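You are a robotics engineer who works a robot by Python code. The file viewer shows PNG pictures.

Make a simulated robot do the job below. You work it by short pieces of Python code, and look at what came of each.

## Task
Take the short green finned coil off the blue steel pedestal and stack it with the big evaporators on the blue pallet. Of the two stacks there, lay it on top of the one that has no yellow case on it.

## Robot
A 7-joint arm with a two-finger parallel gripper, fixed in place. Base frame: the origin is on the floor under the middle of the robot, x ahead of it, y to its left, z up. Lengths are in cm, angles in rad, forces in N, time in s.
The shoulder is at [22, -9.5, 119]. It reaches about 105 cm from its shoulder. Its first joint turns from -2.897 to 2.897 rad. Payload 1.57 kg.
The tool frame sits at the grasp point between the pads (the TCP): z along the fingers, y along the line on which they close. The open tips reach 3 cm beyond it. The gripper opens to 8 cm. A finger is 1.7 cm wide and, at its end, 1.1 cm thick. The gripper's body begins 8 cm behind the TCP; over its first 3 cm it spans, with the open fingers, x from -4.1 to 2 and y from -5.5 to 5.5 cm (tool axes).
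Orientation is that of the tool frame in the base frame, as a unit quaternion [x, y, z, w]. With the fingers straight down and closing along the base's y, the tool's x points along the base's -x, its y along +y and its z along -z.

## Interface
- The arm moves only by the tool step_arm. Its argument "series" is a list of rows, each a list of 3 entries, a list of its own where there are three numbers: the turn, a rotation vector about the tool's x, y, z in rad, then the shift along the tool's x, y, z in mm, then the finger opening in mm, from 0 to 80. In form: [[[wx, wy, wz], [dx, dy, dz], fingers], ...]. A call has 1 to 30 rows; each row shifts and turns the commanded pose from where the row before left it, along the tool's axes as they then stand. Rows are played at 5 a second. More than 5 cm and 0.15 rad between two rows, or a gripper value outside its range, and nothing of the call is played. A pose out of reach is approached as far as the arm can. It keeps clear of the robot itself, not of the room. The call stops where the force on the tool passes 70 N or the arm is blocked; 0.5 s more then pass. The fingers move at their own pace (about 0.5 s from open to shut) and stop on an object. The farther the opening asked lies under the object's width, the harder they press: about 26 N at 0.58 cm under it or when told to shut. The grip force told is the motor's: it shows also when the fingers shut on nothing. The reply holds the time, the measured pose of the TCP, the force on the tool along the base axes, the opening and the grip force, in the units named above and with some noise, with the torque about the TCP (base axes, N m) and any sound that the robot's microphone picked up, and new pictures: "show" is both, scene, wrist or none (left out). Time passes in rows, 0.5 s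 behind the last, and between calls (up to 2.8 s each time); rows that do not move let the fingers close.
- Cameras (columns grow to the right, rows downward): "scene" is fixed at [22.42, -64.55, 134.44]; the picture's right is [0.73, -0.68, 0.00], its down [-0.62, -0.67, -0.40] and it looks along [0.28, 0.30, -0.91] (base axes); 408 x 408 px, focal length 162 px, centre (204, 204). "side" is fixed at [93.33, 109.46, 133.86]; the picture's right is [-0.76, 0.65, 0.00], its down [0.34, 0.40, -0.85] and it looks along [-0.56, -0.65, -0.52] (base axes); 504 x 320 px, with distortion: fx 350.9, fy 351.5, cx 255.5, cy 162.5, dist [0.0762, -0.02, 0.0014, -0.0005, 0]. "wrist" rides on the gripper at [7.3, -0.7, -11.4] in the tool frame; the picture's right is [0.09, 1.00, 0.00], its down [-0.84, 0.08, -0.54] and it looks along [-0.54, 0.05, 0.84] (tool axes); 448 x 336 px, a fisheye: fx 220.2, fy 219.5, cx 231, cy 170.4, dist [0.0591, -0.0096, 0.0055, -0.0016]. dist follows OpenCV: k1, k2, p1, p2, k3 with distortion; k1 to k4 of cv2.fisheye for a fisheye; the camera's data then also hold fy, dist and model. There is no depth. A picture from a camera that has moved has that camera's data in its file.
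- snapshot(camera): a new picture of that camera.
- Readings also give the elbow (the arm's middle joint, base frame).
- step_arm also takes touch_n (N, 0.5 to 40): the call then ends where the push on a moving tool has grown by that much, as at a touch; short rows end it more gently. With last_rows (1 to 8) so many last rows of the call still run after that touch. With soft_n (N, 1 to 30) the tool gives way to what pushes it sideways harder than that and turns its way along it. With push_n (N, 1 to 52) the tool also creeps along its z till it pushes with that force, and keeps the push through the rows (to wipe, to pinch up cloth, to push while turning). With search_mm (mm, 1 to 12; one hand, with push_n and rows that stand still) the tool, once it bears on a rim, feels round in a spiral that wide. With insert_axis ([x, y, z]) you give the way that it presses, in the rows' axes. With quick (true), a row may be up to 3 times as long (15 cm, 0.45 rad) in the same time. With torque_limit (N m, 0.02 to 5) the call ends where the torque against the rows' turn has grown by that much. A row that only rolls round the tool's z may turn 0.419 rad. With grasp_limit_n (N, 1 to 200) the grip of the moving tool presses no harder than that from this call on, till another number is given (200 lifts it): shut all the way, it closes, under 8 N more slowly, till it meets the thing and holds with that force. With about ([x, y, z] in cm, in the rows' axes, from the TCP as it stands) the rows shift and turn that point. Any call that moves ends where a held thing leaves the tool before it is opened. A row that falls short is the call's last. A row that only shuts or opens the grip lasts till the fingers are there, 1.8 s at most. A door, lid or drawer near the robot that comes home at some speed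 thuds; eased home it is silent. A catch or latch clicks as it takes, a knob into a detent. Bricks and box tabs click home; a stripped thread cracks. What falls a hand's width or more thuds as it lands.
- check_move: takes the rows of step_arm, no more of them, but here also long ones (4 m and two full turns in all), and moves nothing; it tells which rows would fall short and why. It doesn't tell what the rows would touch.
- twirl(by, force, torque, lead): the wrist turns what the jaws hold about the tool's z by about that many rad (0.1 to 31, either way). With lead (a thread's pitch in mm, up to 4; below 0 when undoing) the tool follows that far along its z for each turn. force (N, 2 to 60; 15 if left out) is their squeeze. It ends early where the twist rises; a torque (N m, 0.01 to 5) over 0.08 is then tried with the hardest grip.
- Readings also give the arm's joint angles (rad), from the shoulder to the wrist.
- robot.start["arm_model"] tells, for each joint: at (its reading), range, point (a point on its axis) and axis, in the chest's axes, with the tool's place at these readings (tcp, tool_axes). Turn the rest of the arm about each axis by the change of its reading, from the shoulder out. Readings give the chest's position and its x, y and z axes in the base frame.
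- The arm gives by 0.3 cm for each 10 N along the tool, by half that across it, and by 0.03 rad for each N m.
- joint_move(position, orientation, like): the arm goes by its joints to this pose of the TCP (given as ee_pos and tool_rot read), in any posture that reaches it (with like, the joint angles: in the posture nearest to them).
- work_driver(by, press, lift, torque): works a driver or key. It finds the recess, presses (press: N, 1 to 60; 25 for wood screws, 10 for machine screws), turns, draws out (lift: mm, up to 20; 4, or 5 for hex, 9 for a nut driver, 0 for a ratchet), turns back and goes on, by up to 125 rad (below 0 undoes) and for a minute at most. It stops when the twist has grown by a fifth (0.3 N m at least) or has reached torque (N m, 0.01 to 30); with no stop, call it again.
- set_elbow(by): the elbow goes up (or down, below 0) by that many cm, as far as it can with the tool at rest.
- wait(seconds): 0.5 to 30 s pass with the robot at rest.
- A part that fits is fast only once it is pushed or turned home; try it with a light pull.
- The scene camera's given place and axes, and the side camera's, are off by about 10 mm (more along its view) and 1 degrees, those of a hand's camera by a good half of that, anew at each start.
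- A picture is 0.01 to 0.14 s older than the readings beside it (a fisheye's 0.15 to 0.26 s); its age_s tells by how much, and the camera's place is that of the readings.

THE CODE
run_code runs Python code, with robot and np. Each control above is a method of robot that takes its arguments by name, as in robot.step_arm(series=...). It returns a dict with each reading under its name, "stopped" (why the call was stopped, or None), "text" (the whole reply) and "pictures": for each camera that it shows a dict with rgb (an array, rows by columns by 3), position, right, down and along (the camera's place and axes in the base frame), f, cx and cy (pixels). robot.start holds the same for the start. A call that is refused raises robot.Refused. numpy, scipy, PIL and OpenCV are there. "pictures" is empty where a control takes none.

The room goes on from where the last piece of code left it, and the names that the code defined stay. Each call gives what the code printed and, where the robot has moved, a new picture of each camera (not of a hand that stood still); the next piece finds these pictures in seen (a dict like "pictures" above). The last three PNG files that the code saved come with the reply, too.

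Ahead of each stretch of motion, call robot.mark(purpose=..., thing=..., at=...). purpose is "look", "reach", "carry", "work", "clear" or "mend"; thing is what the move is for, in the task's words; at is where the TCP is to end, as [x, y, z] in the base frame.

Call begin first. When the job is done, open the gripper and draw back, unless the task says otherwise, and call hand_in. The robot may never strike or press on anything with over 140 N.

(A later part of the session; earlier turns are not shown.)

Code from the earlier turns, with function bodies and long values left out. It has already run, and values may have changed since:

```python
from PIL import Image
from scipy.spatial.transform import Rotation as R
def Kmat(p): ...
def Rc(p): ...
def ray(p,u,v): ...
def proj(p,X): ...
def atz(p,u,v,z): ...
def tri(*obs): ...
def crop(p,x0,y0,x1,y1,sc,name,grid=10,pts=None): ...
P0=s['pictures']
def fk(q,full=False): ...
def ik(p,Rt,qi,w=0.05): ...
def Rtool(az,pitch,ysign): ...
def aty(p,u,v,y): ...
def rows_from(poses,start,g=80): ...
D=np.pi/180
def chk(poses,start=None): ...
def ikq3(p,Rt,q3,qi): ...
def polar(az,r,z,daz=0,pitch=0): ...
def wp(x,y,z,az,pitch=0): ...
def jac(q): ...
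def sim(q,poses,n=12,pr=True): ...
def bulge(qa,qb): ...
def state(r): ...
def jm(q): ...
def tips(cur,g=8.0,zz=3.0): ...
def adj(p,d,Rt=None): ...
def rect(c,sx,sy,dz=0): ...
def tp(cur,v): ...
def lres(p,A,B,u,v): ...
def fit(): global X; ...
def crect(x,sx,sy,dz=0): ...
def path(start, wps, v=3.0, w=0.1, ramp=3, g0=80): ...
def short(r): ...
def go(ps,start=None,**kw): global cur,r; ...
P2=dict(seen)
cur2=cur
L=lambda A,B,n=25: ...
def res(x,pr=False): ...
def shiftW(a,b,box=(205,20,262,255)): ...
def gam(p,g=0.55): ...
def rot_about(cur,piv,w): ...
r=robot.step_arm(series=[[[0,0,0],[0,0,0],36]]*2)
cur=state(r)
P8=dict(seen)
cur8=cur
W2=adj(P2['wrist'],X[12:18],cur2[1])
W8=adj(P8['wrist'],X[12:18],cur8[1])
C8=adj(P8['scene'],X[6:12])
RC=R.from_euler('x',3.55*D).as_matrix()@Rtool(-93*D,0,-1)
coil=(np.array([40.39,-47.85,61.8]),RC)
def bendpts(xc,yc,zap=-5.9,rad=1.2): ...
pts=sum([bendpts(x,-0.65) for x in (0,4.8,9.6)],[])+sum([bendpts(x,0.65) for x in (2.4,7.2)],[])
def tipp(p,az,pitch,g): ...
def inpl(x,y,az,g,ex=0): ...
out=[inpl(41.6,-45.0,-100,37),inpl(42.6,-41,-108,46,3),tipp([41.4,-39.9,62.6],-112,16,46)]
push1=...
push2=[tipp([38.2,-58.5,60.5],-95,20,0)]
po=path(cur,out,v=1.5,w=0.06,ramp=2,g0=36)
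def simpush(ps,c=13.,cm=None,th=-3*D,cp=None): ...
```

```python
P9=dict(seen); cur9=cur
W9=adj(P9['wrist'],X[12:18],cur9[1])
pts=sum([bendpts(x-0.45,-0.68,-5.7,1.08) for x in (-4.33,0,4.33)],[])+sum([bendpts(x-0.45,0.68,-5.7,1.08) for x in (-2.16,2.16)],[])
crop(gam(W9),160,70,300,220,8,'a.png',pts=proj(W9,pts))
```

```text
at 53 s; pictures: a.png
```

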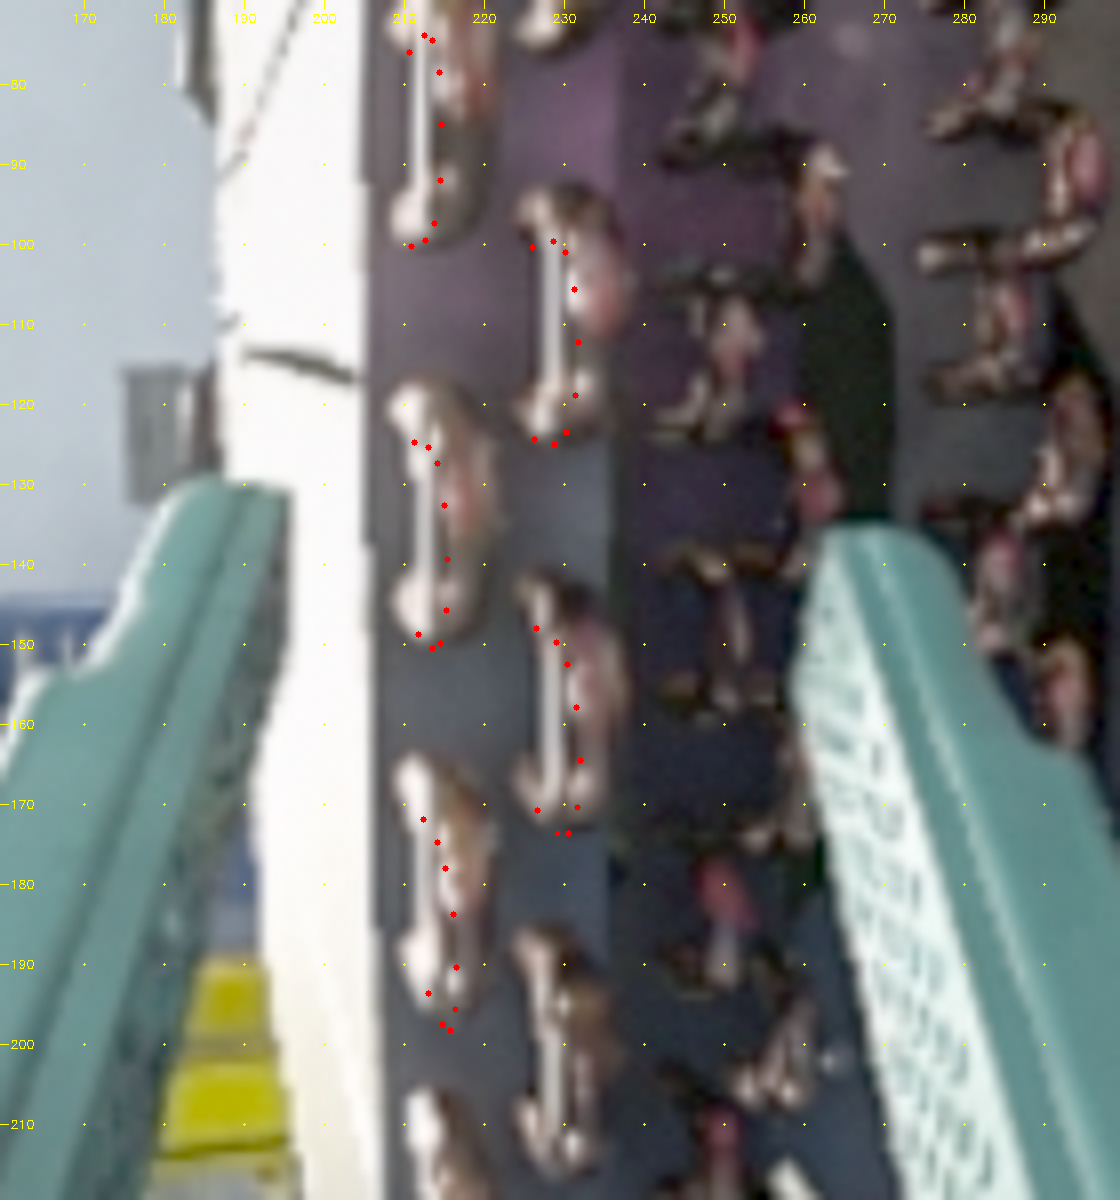

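```python
push1=[tipp([41.1,-41.7,62.6],-109,17,0),tipp([40.9,-47,62.25],-103,18,0),tipp([40.5,-50,61.75],-100,19,0),tipp([39.7,-54,60.6],-97,20,0)]
pp=path(cur,push1,v=0.6,w=0.03,ramp=1,g0=0); print(len(pp))
t=chk(pp)['text']; print(t)
if t.startswith('every'):
    robot.mark(purpose='work',thing='short green finned coil',at=[float(v) for v in push2[-1][0]])
    go([(cur[0],cur[1],0)]+pp,touch_n=22); print(tp(cur,[0,0,3]))
```

```text
25
every row is in reach
{'stopped': "stopped in row 26: the force on the tool changed by as much as was asked; the commanded pose now lies on the row's line, as far along as the tool got", 'clock': 60.7, 'ee_pos': [40.04, -51.12, 61.59], 'tool_rot': [0.048, 0.816, -0.575, -0.037], 'force': [0.4, 1.3, 2.4], 'moment': [-0.01, -0.03, -0.02], 'grip_width': 0.01, 'grasp_force': 17.4, 'joint angles': [0.642, 1.789, -0.096, 1.796, 1.44, -1.667, -0.632], 'elbow': [55.0, -34.87, 105.92], "joints allow a turn about the tool's z of": [3.665, -2.269], 'stopped in row 26': "the force on the tool changed by as much as was asked; the commanded pose now lies on the row's line, as far along as the tool got"}
[ 39.69 -53.92  60.58]
at 61 s; pictures: scene, wrist, side
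```

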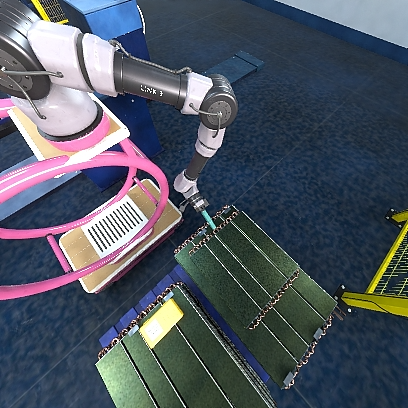

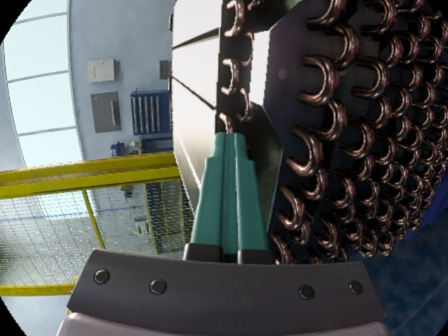

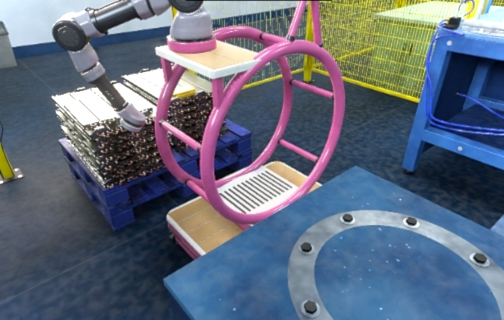

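```python
P10=dict(seen); cur10=cur
W10=adj(P10['wrist'],X[12:18],cur10[1]); C10=adj(P10['scene'],X[6:12])
print(r['text'])
crop(gam(W10,0.6),160,0,350,220,6,'a.png')
crop(gam(C10,0.8),160,190,360,400,6,'b.png')
```

```text
clock: 60.7
ee_pos: [40.04, -51.12, 61.59]
tool_rot: [0.048, 0.816, -0.575, -0.037]
force: [0.4, 1.3, 2.4]
moment: [-0.01, -0.03, -0.02]
grip_width: 0.01
grasp_force: 17.4
joint angles: [0.642, 1.789, -0.096, 1.796, 1.44, -1.667, -0.632]
elbow: [55.0, -34.87, 105.92]
joints allow a turn about the tool's z of: [3.665, -2.269]
chest position: [22.16, -0.08, 118.87]
chest axes: [[1.0, -0.0001, -0.0009], [0.0001, 1.0, 0.0012], [0.0009, -0.0012, 1.0]]
stopped in row 26: the force on the tool changed by as much as was asked; the commanded pose now lies on the row's line, as far along as the tool got
at 61 s; pictures: a.png, b.png
```

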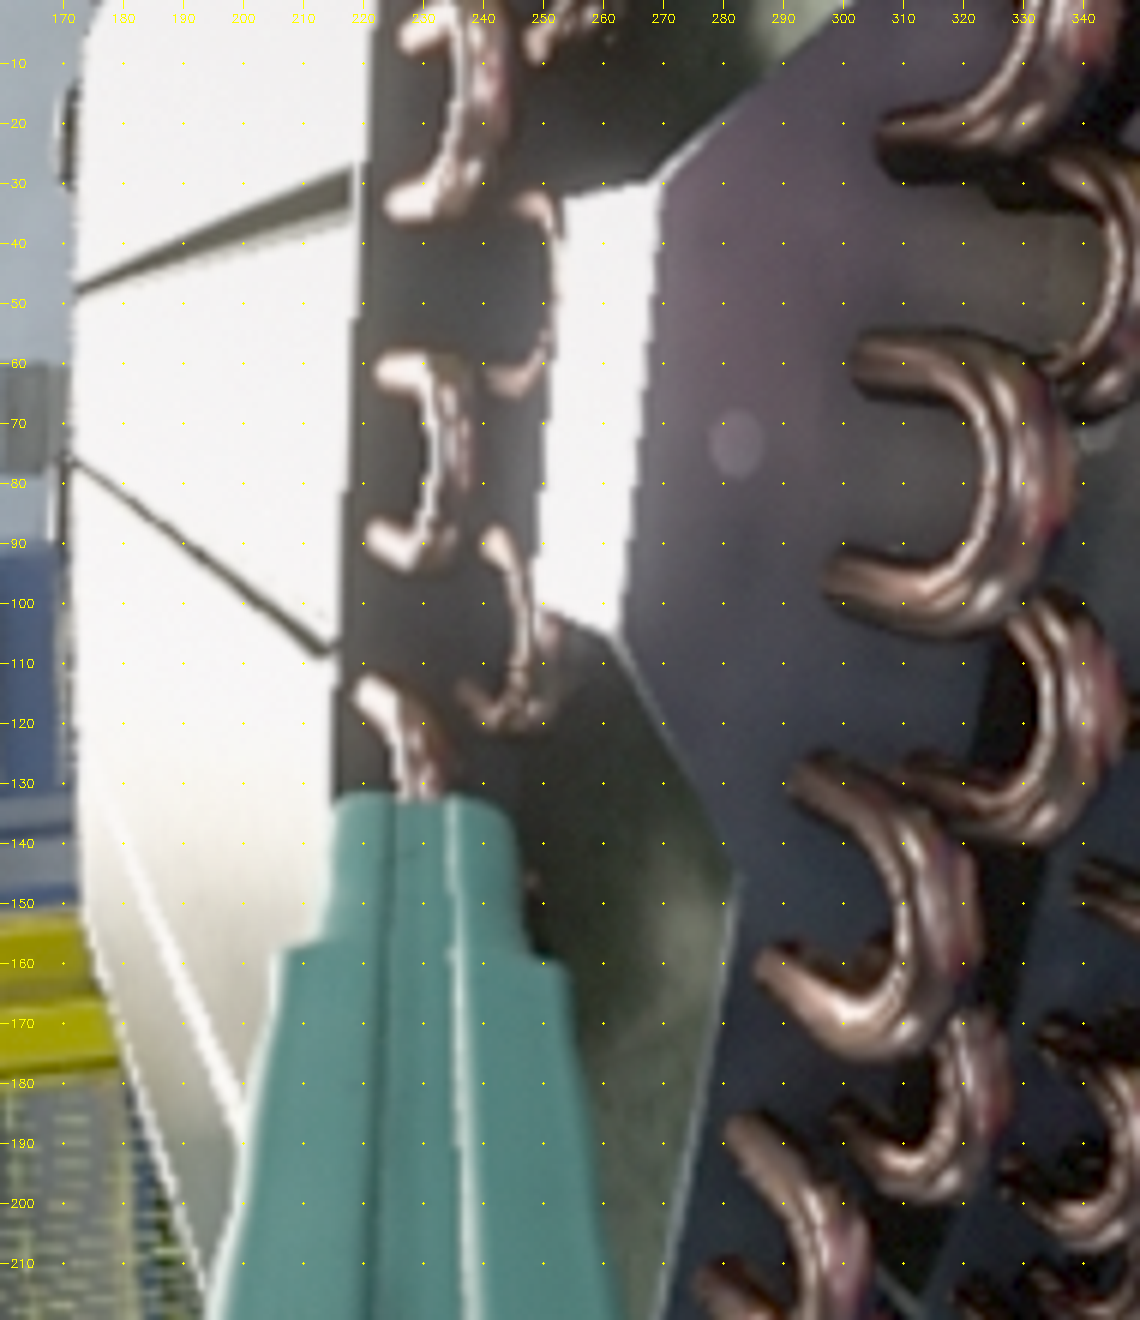

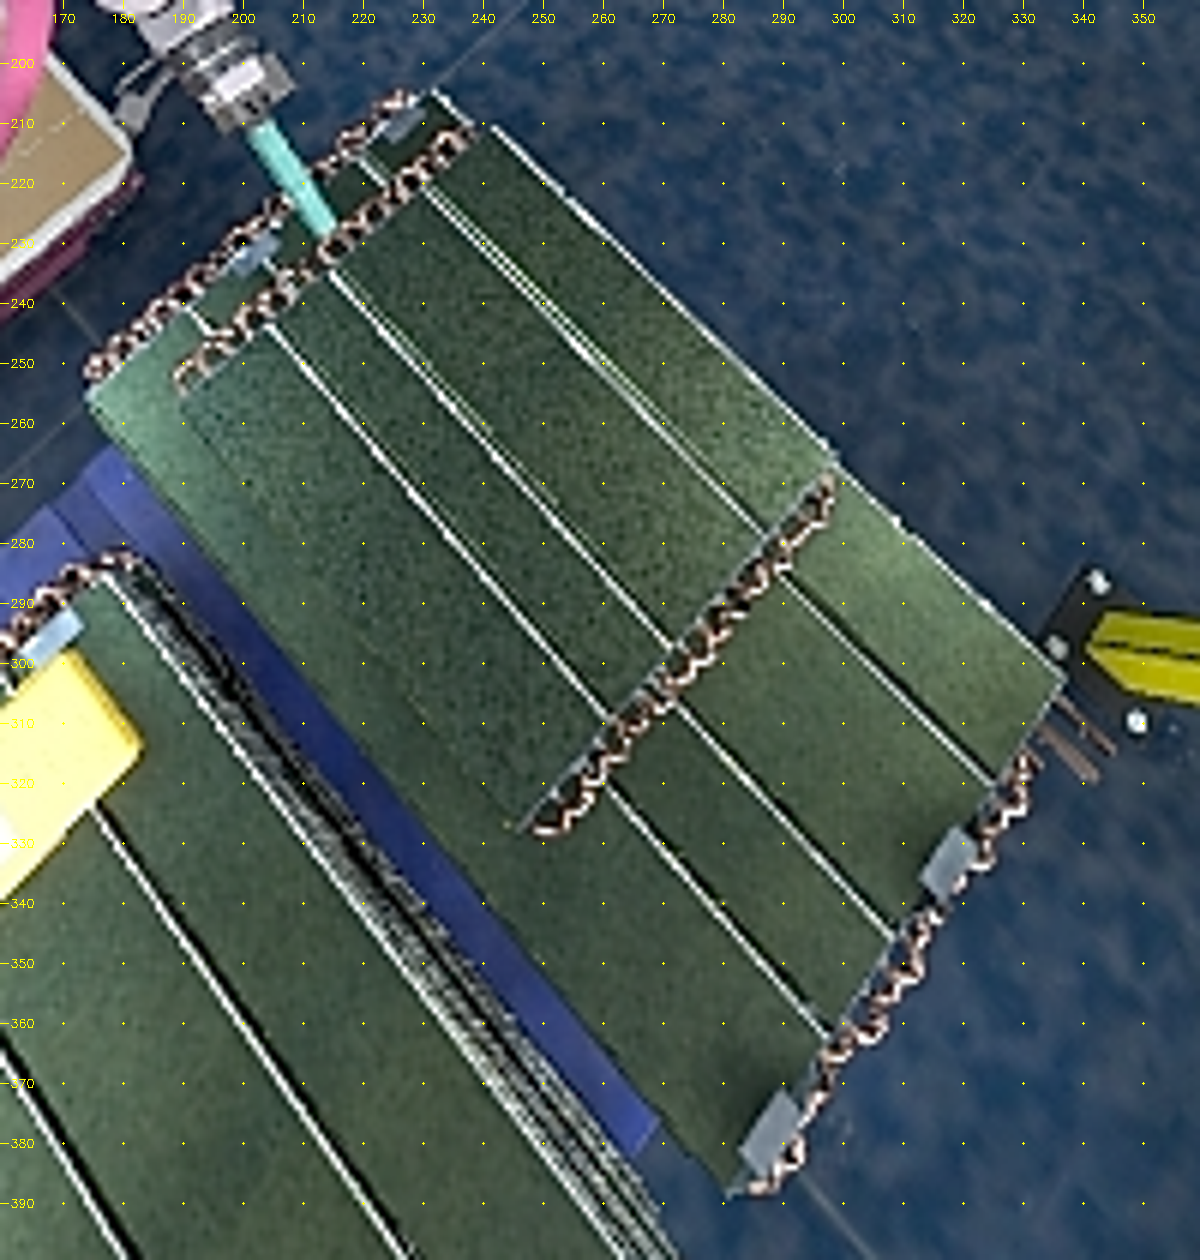

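```python
print('coil',[atz(C10,u,v,61.45) for u,v in [(241.5,210.5),(299,265.5),(245.5,328.5),(190,256.5)]])
print('stack',[atz(C10,u,v,58.65) for u,v in [(232,204.5),(337,302),(281.5,389),(173.5,255.5)]])
print('near top edge',[aty(W10,u,v,y) for u,v,y in [(221.5,5,-56.1),(218,70,-56.25),(215,125,-56.4)]])
print('far top edge',[aty(W10,u,v,y) for u,v,y in [(172,48,-89.8),(171,76,-90),(172,125,-90.5)]])
print('tab',[aty(W10,u,v,-50.45) for u,v in [(269,30),(262,105)]],'stack edge',aty(W10,282,148,-50.45),aty(W10,272,205,-50.5))
```

```text
coil [array([ 55.51, -56.79,  61.45]), array([ 54.39, -90.79,  61.45]), array([ 20.64, -89.57,  61.45]), array([ 22.5 , -55.74,  61.45])]
stack [array([ 55.7 , -50.81,  58.65]), array([  54.95, -110.48,   58.65]), array([  16.68, -110.33,   58.65]), array([ 17.3 , -49.85,  58.65])]
near top edge [array([ 29.98, -56.1 ,  60.9 ]), array([ 34.78, -56.25,  60.86]), array([ 39.07, -56.4 ,  60.89])]
far top edge [array([ 30.55, -89.8 ,  60.87]), array([ 36.6 , -90.  ,  61.03]), array([ 47.84, -90.5 ,  60.98])]
tab [array([ 32.48, -50.45,  60.12]), array([ 36.41, -50.45,  60.15])] stack edge [ 38.99 -50.45  58.47] [ 43.2  -50.5   58.46]
at 61 s; pictures: none, as the robot has not moved
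```

```python
back=[(cur[0]+[0.3,2.5,1.6],cur[1],0),([41.5,-45.5,68],Rtool(-99*D,26*D,-1),0),([43.5,-41,79],Rtool(-102*D,38*D,-1),80)]
pb=path(cur,back,v=2.5,w=0.07,ramp=2,g0=0); print(len(pb),[round(a[2]) for a in pb])
t=chk(pb)['text']; print(t)
if t.startswith('every'):
    robot.mark(purpose='clear',thing='short green finned coil',at=[43.5,-41,79])
    go(pb)
```

```text
11 [0, 0, 0, 0, 3, 19, 34, 49, 65, 75, 80]
every row is in reach
{'stopped': None, 'clock': 63.1, 'ee_pos': [43.56, -40.82, 78.9], 'tool_rot': [0.094, 0.895, -0.434, -0.046], 'force': [-0.2, 0.3, -0.8], 'moment': [0.01, -0.02, 0.03], 'grip_width': 7.95, 'grasp_force': 0.1, 'joint angles': [0.674, 1.255, 0.14, 2.365, 1.417, -1.487, -0.738], 'elbow': [55.48, -35.57, 129.0], "joints allow a turn about the tool's z of": [3.665, -2.269]}
at 63 s; pictures: scene, wrist, side
```

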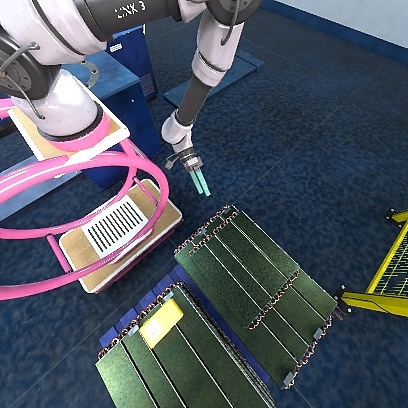

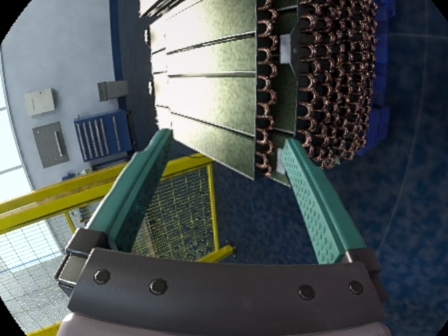

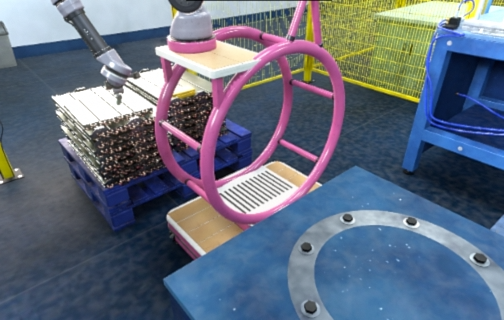

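```python
a=P0['scene']['rgb'][190:408,85:355]; b=seen['scene']['rgb'][190:408,85:355]
Image.fromarray(np.hstack([a,b])).resize((540*3,218*3),Image.LANCZOS).save('a.png')
crop(gam(seen['wrist'],0.8),130,0,340,210,5,'b.png')
print(shiftW(P10['scene'],seen['scene'],(225,250,300,330)),shiftW(P0['scene'],seen['scene'],(130,290,190,355)),shiftW(P0['scene'],seen['scene'],(280,320,340,390)))
```

```text
(0.999569579475141, array([0.  , 0.01], dtype=float32)) (0.9998859648767198, array([0.  , 0.02], dtype=float32)) (0.9954882948794094, array([0.05, 0.02], dtype=float32))
at 63 s; pictures: a.png, b.png
```

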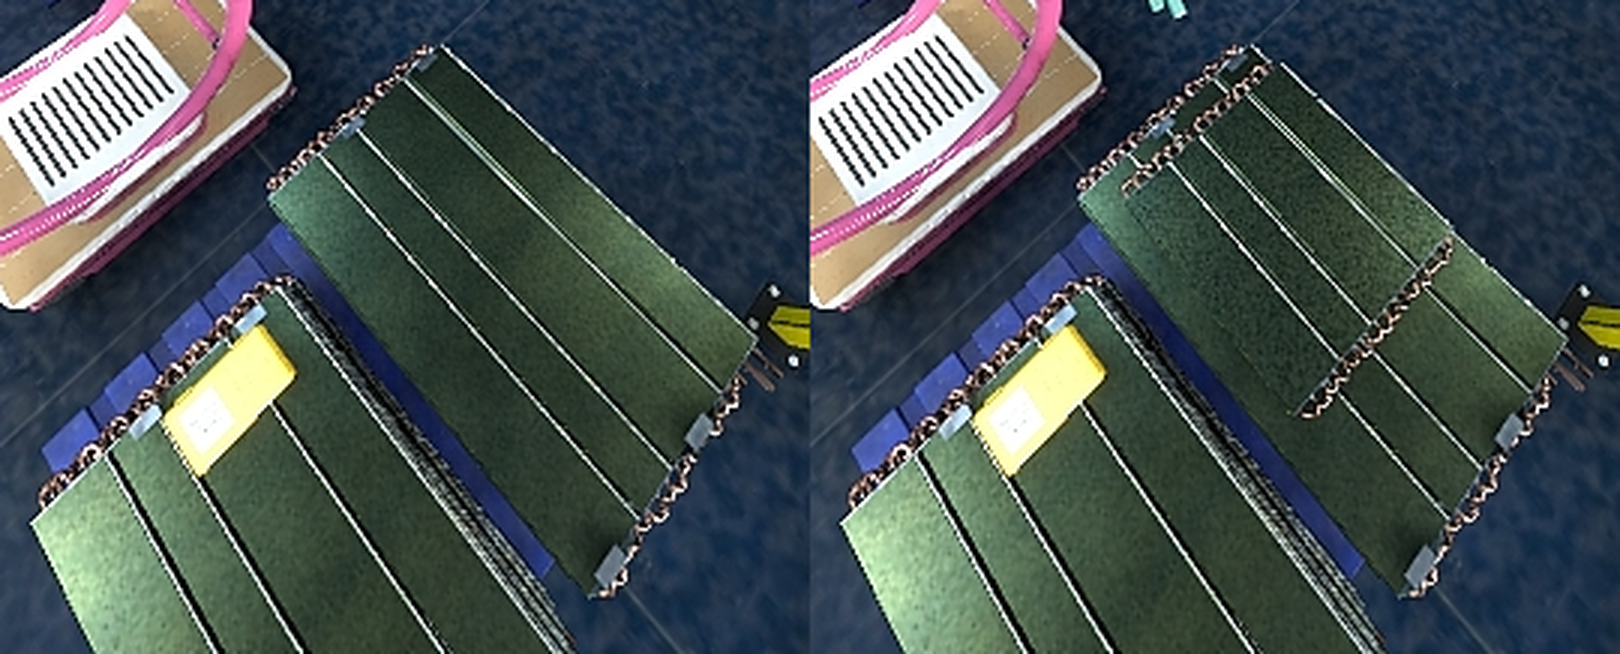

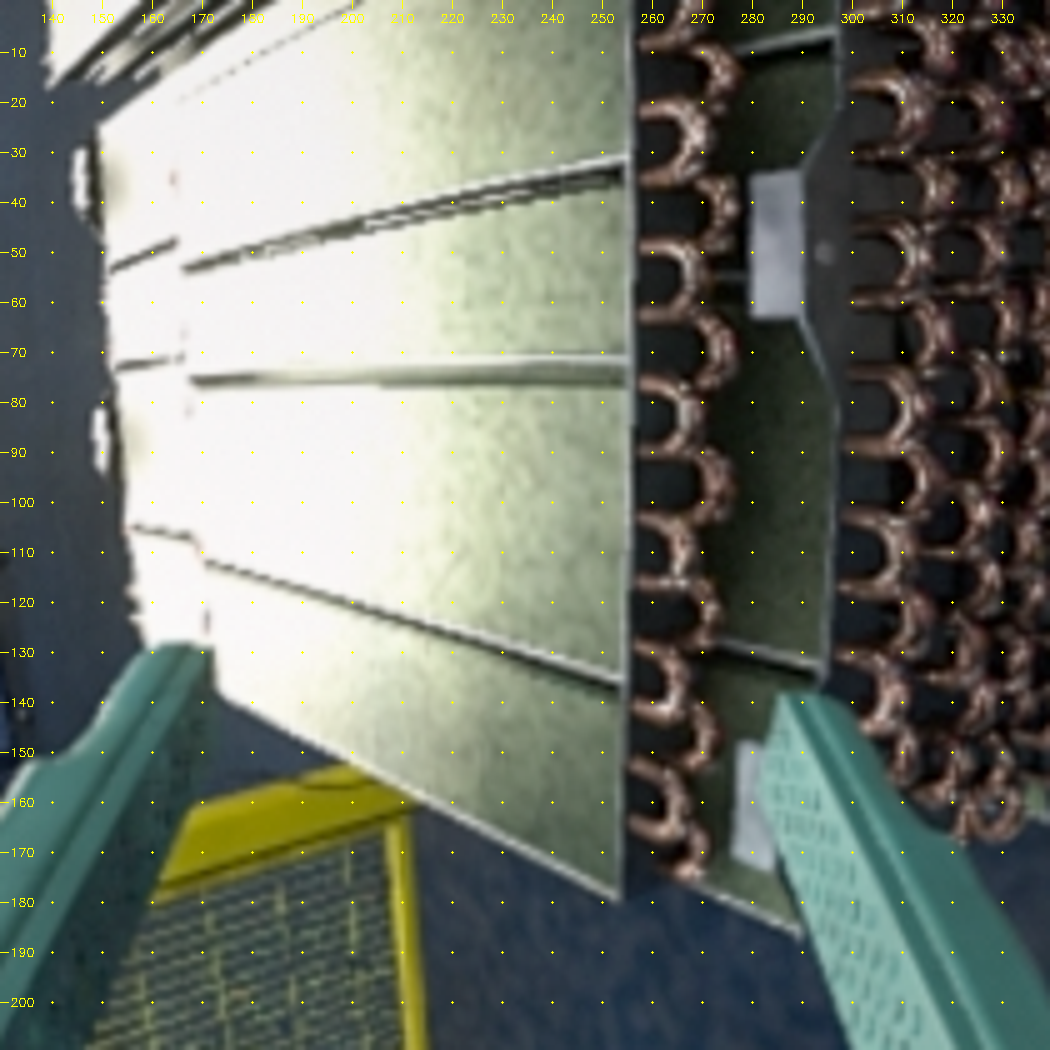

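Request:
hand_in()

```text
Handed in.
```

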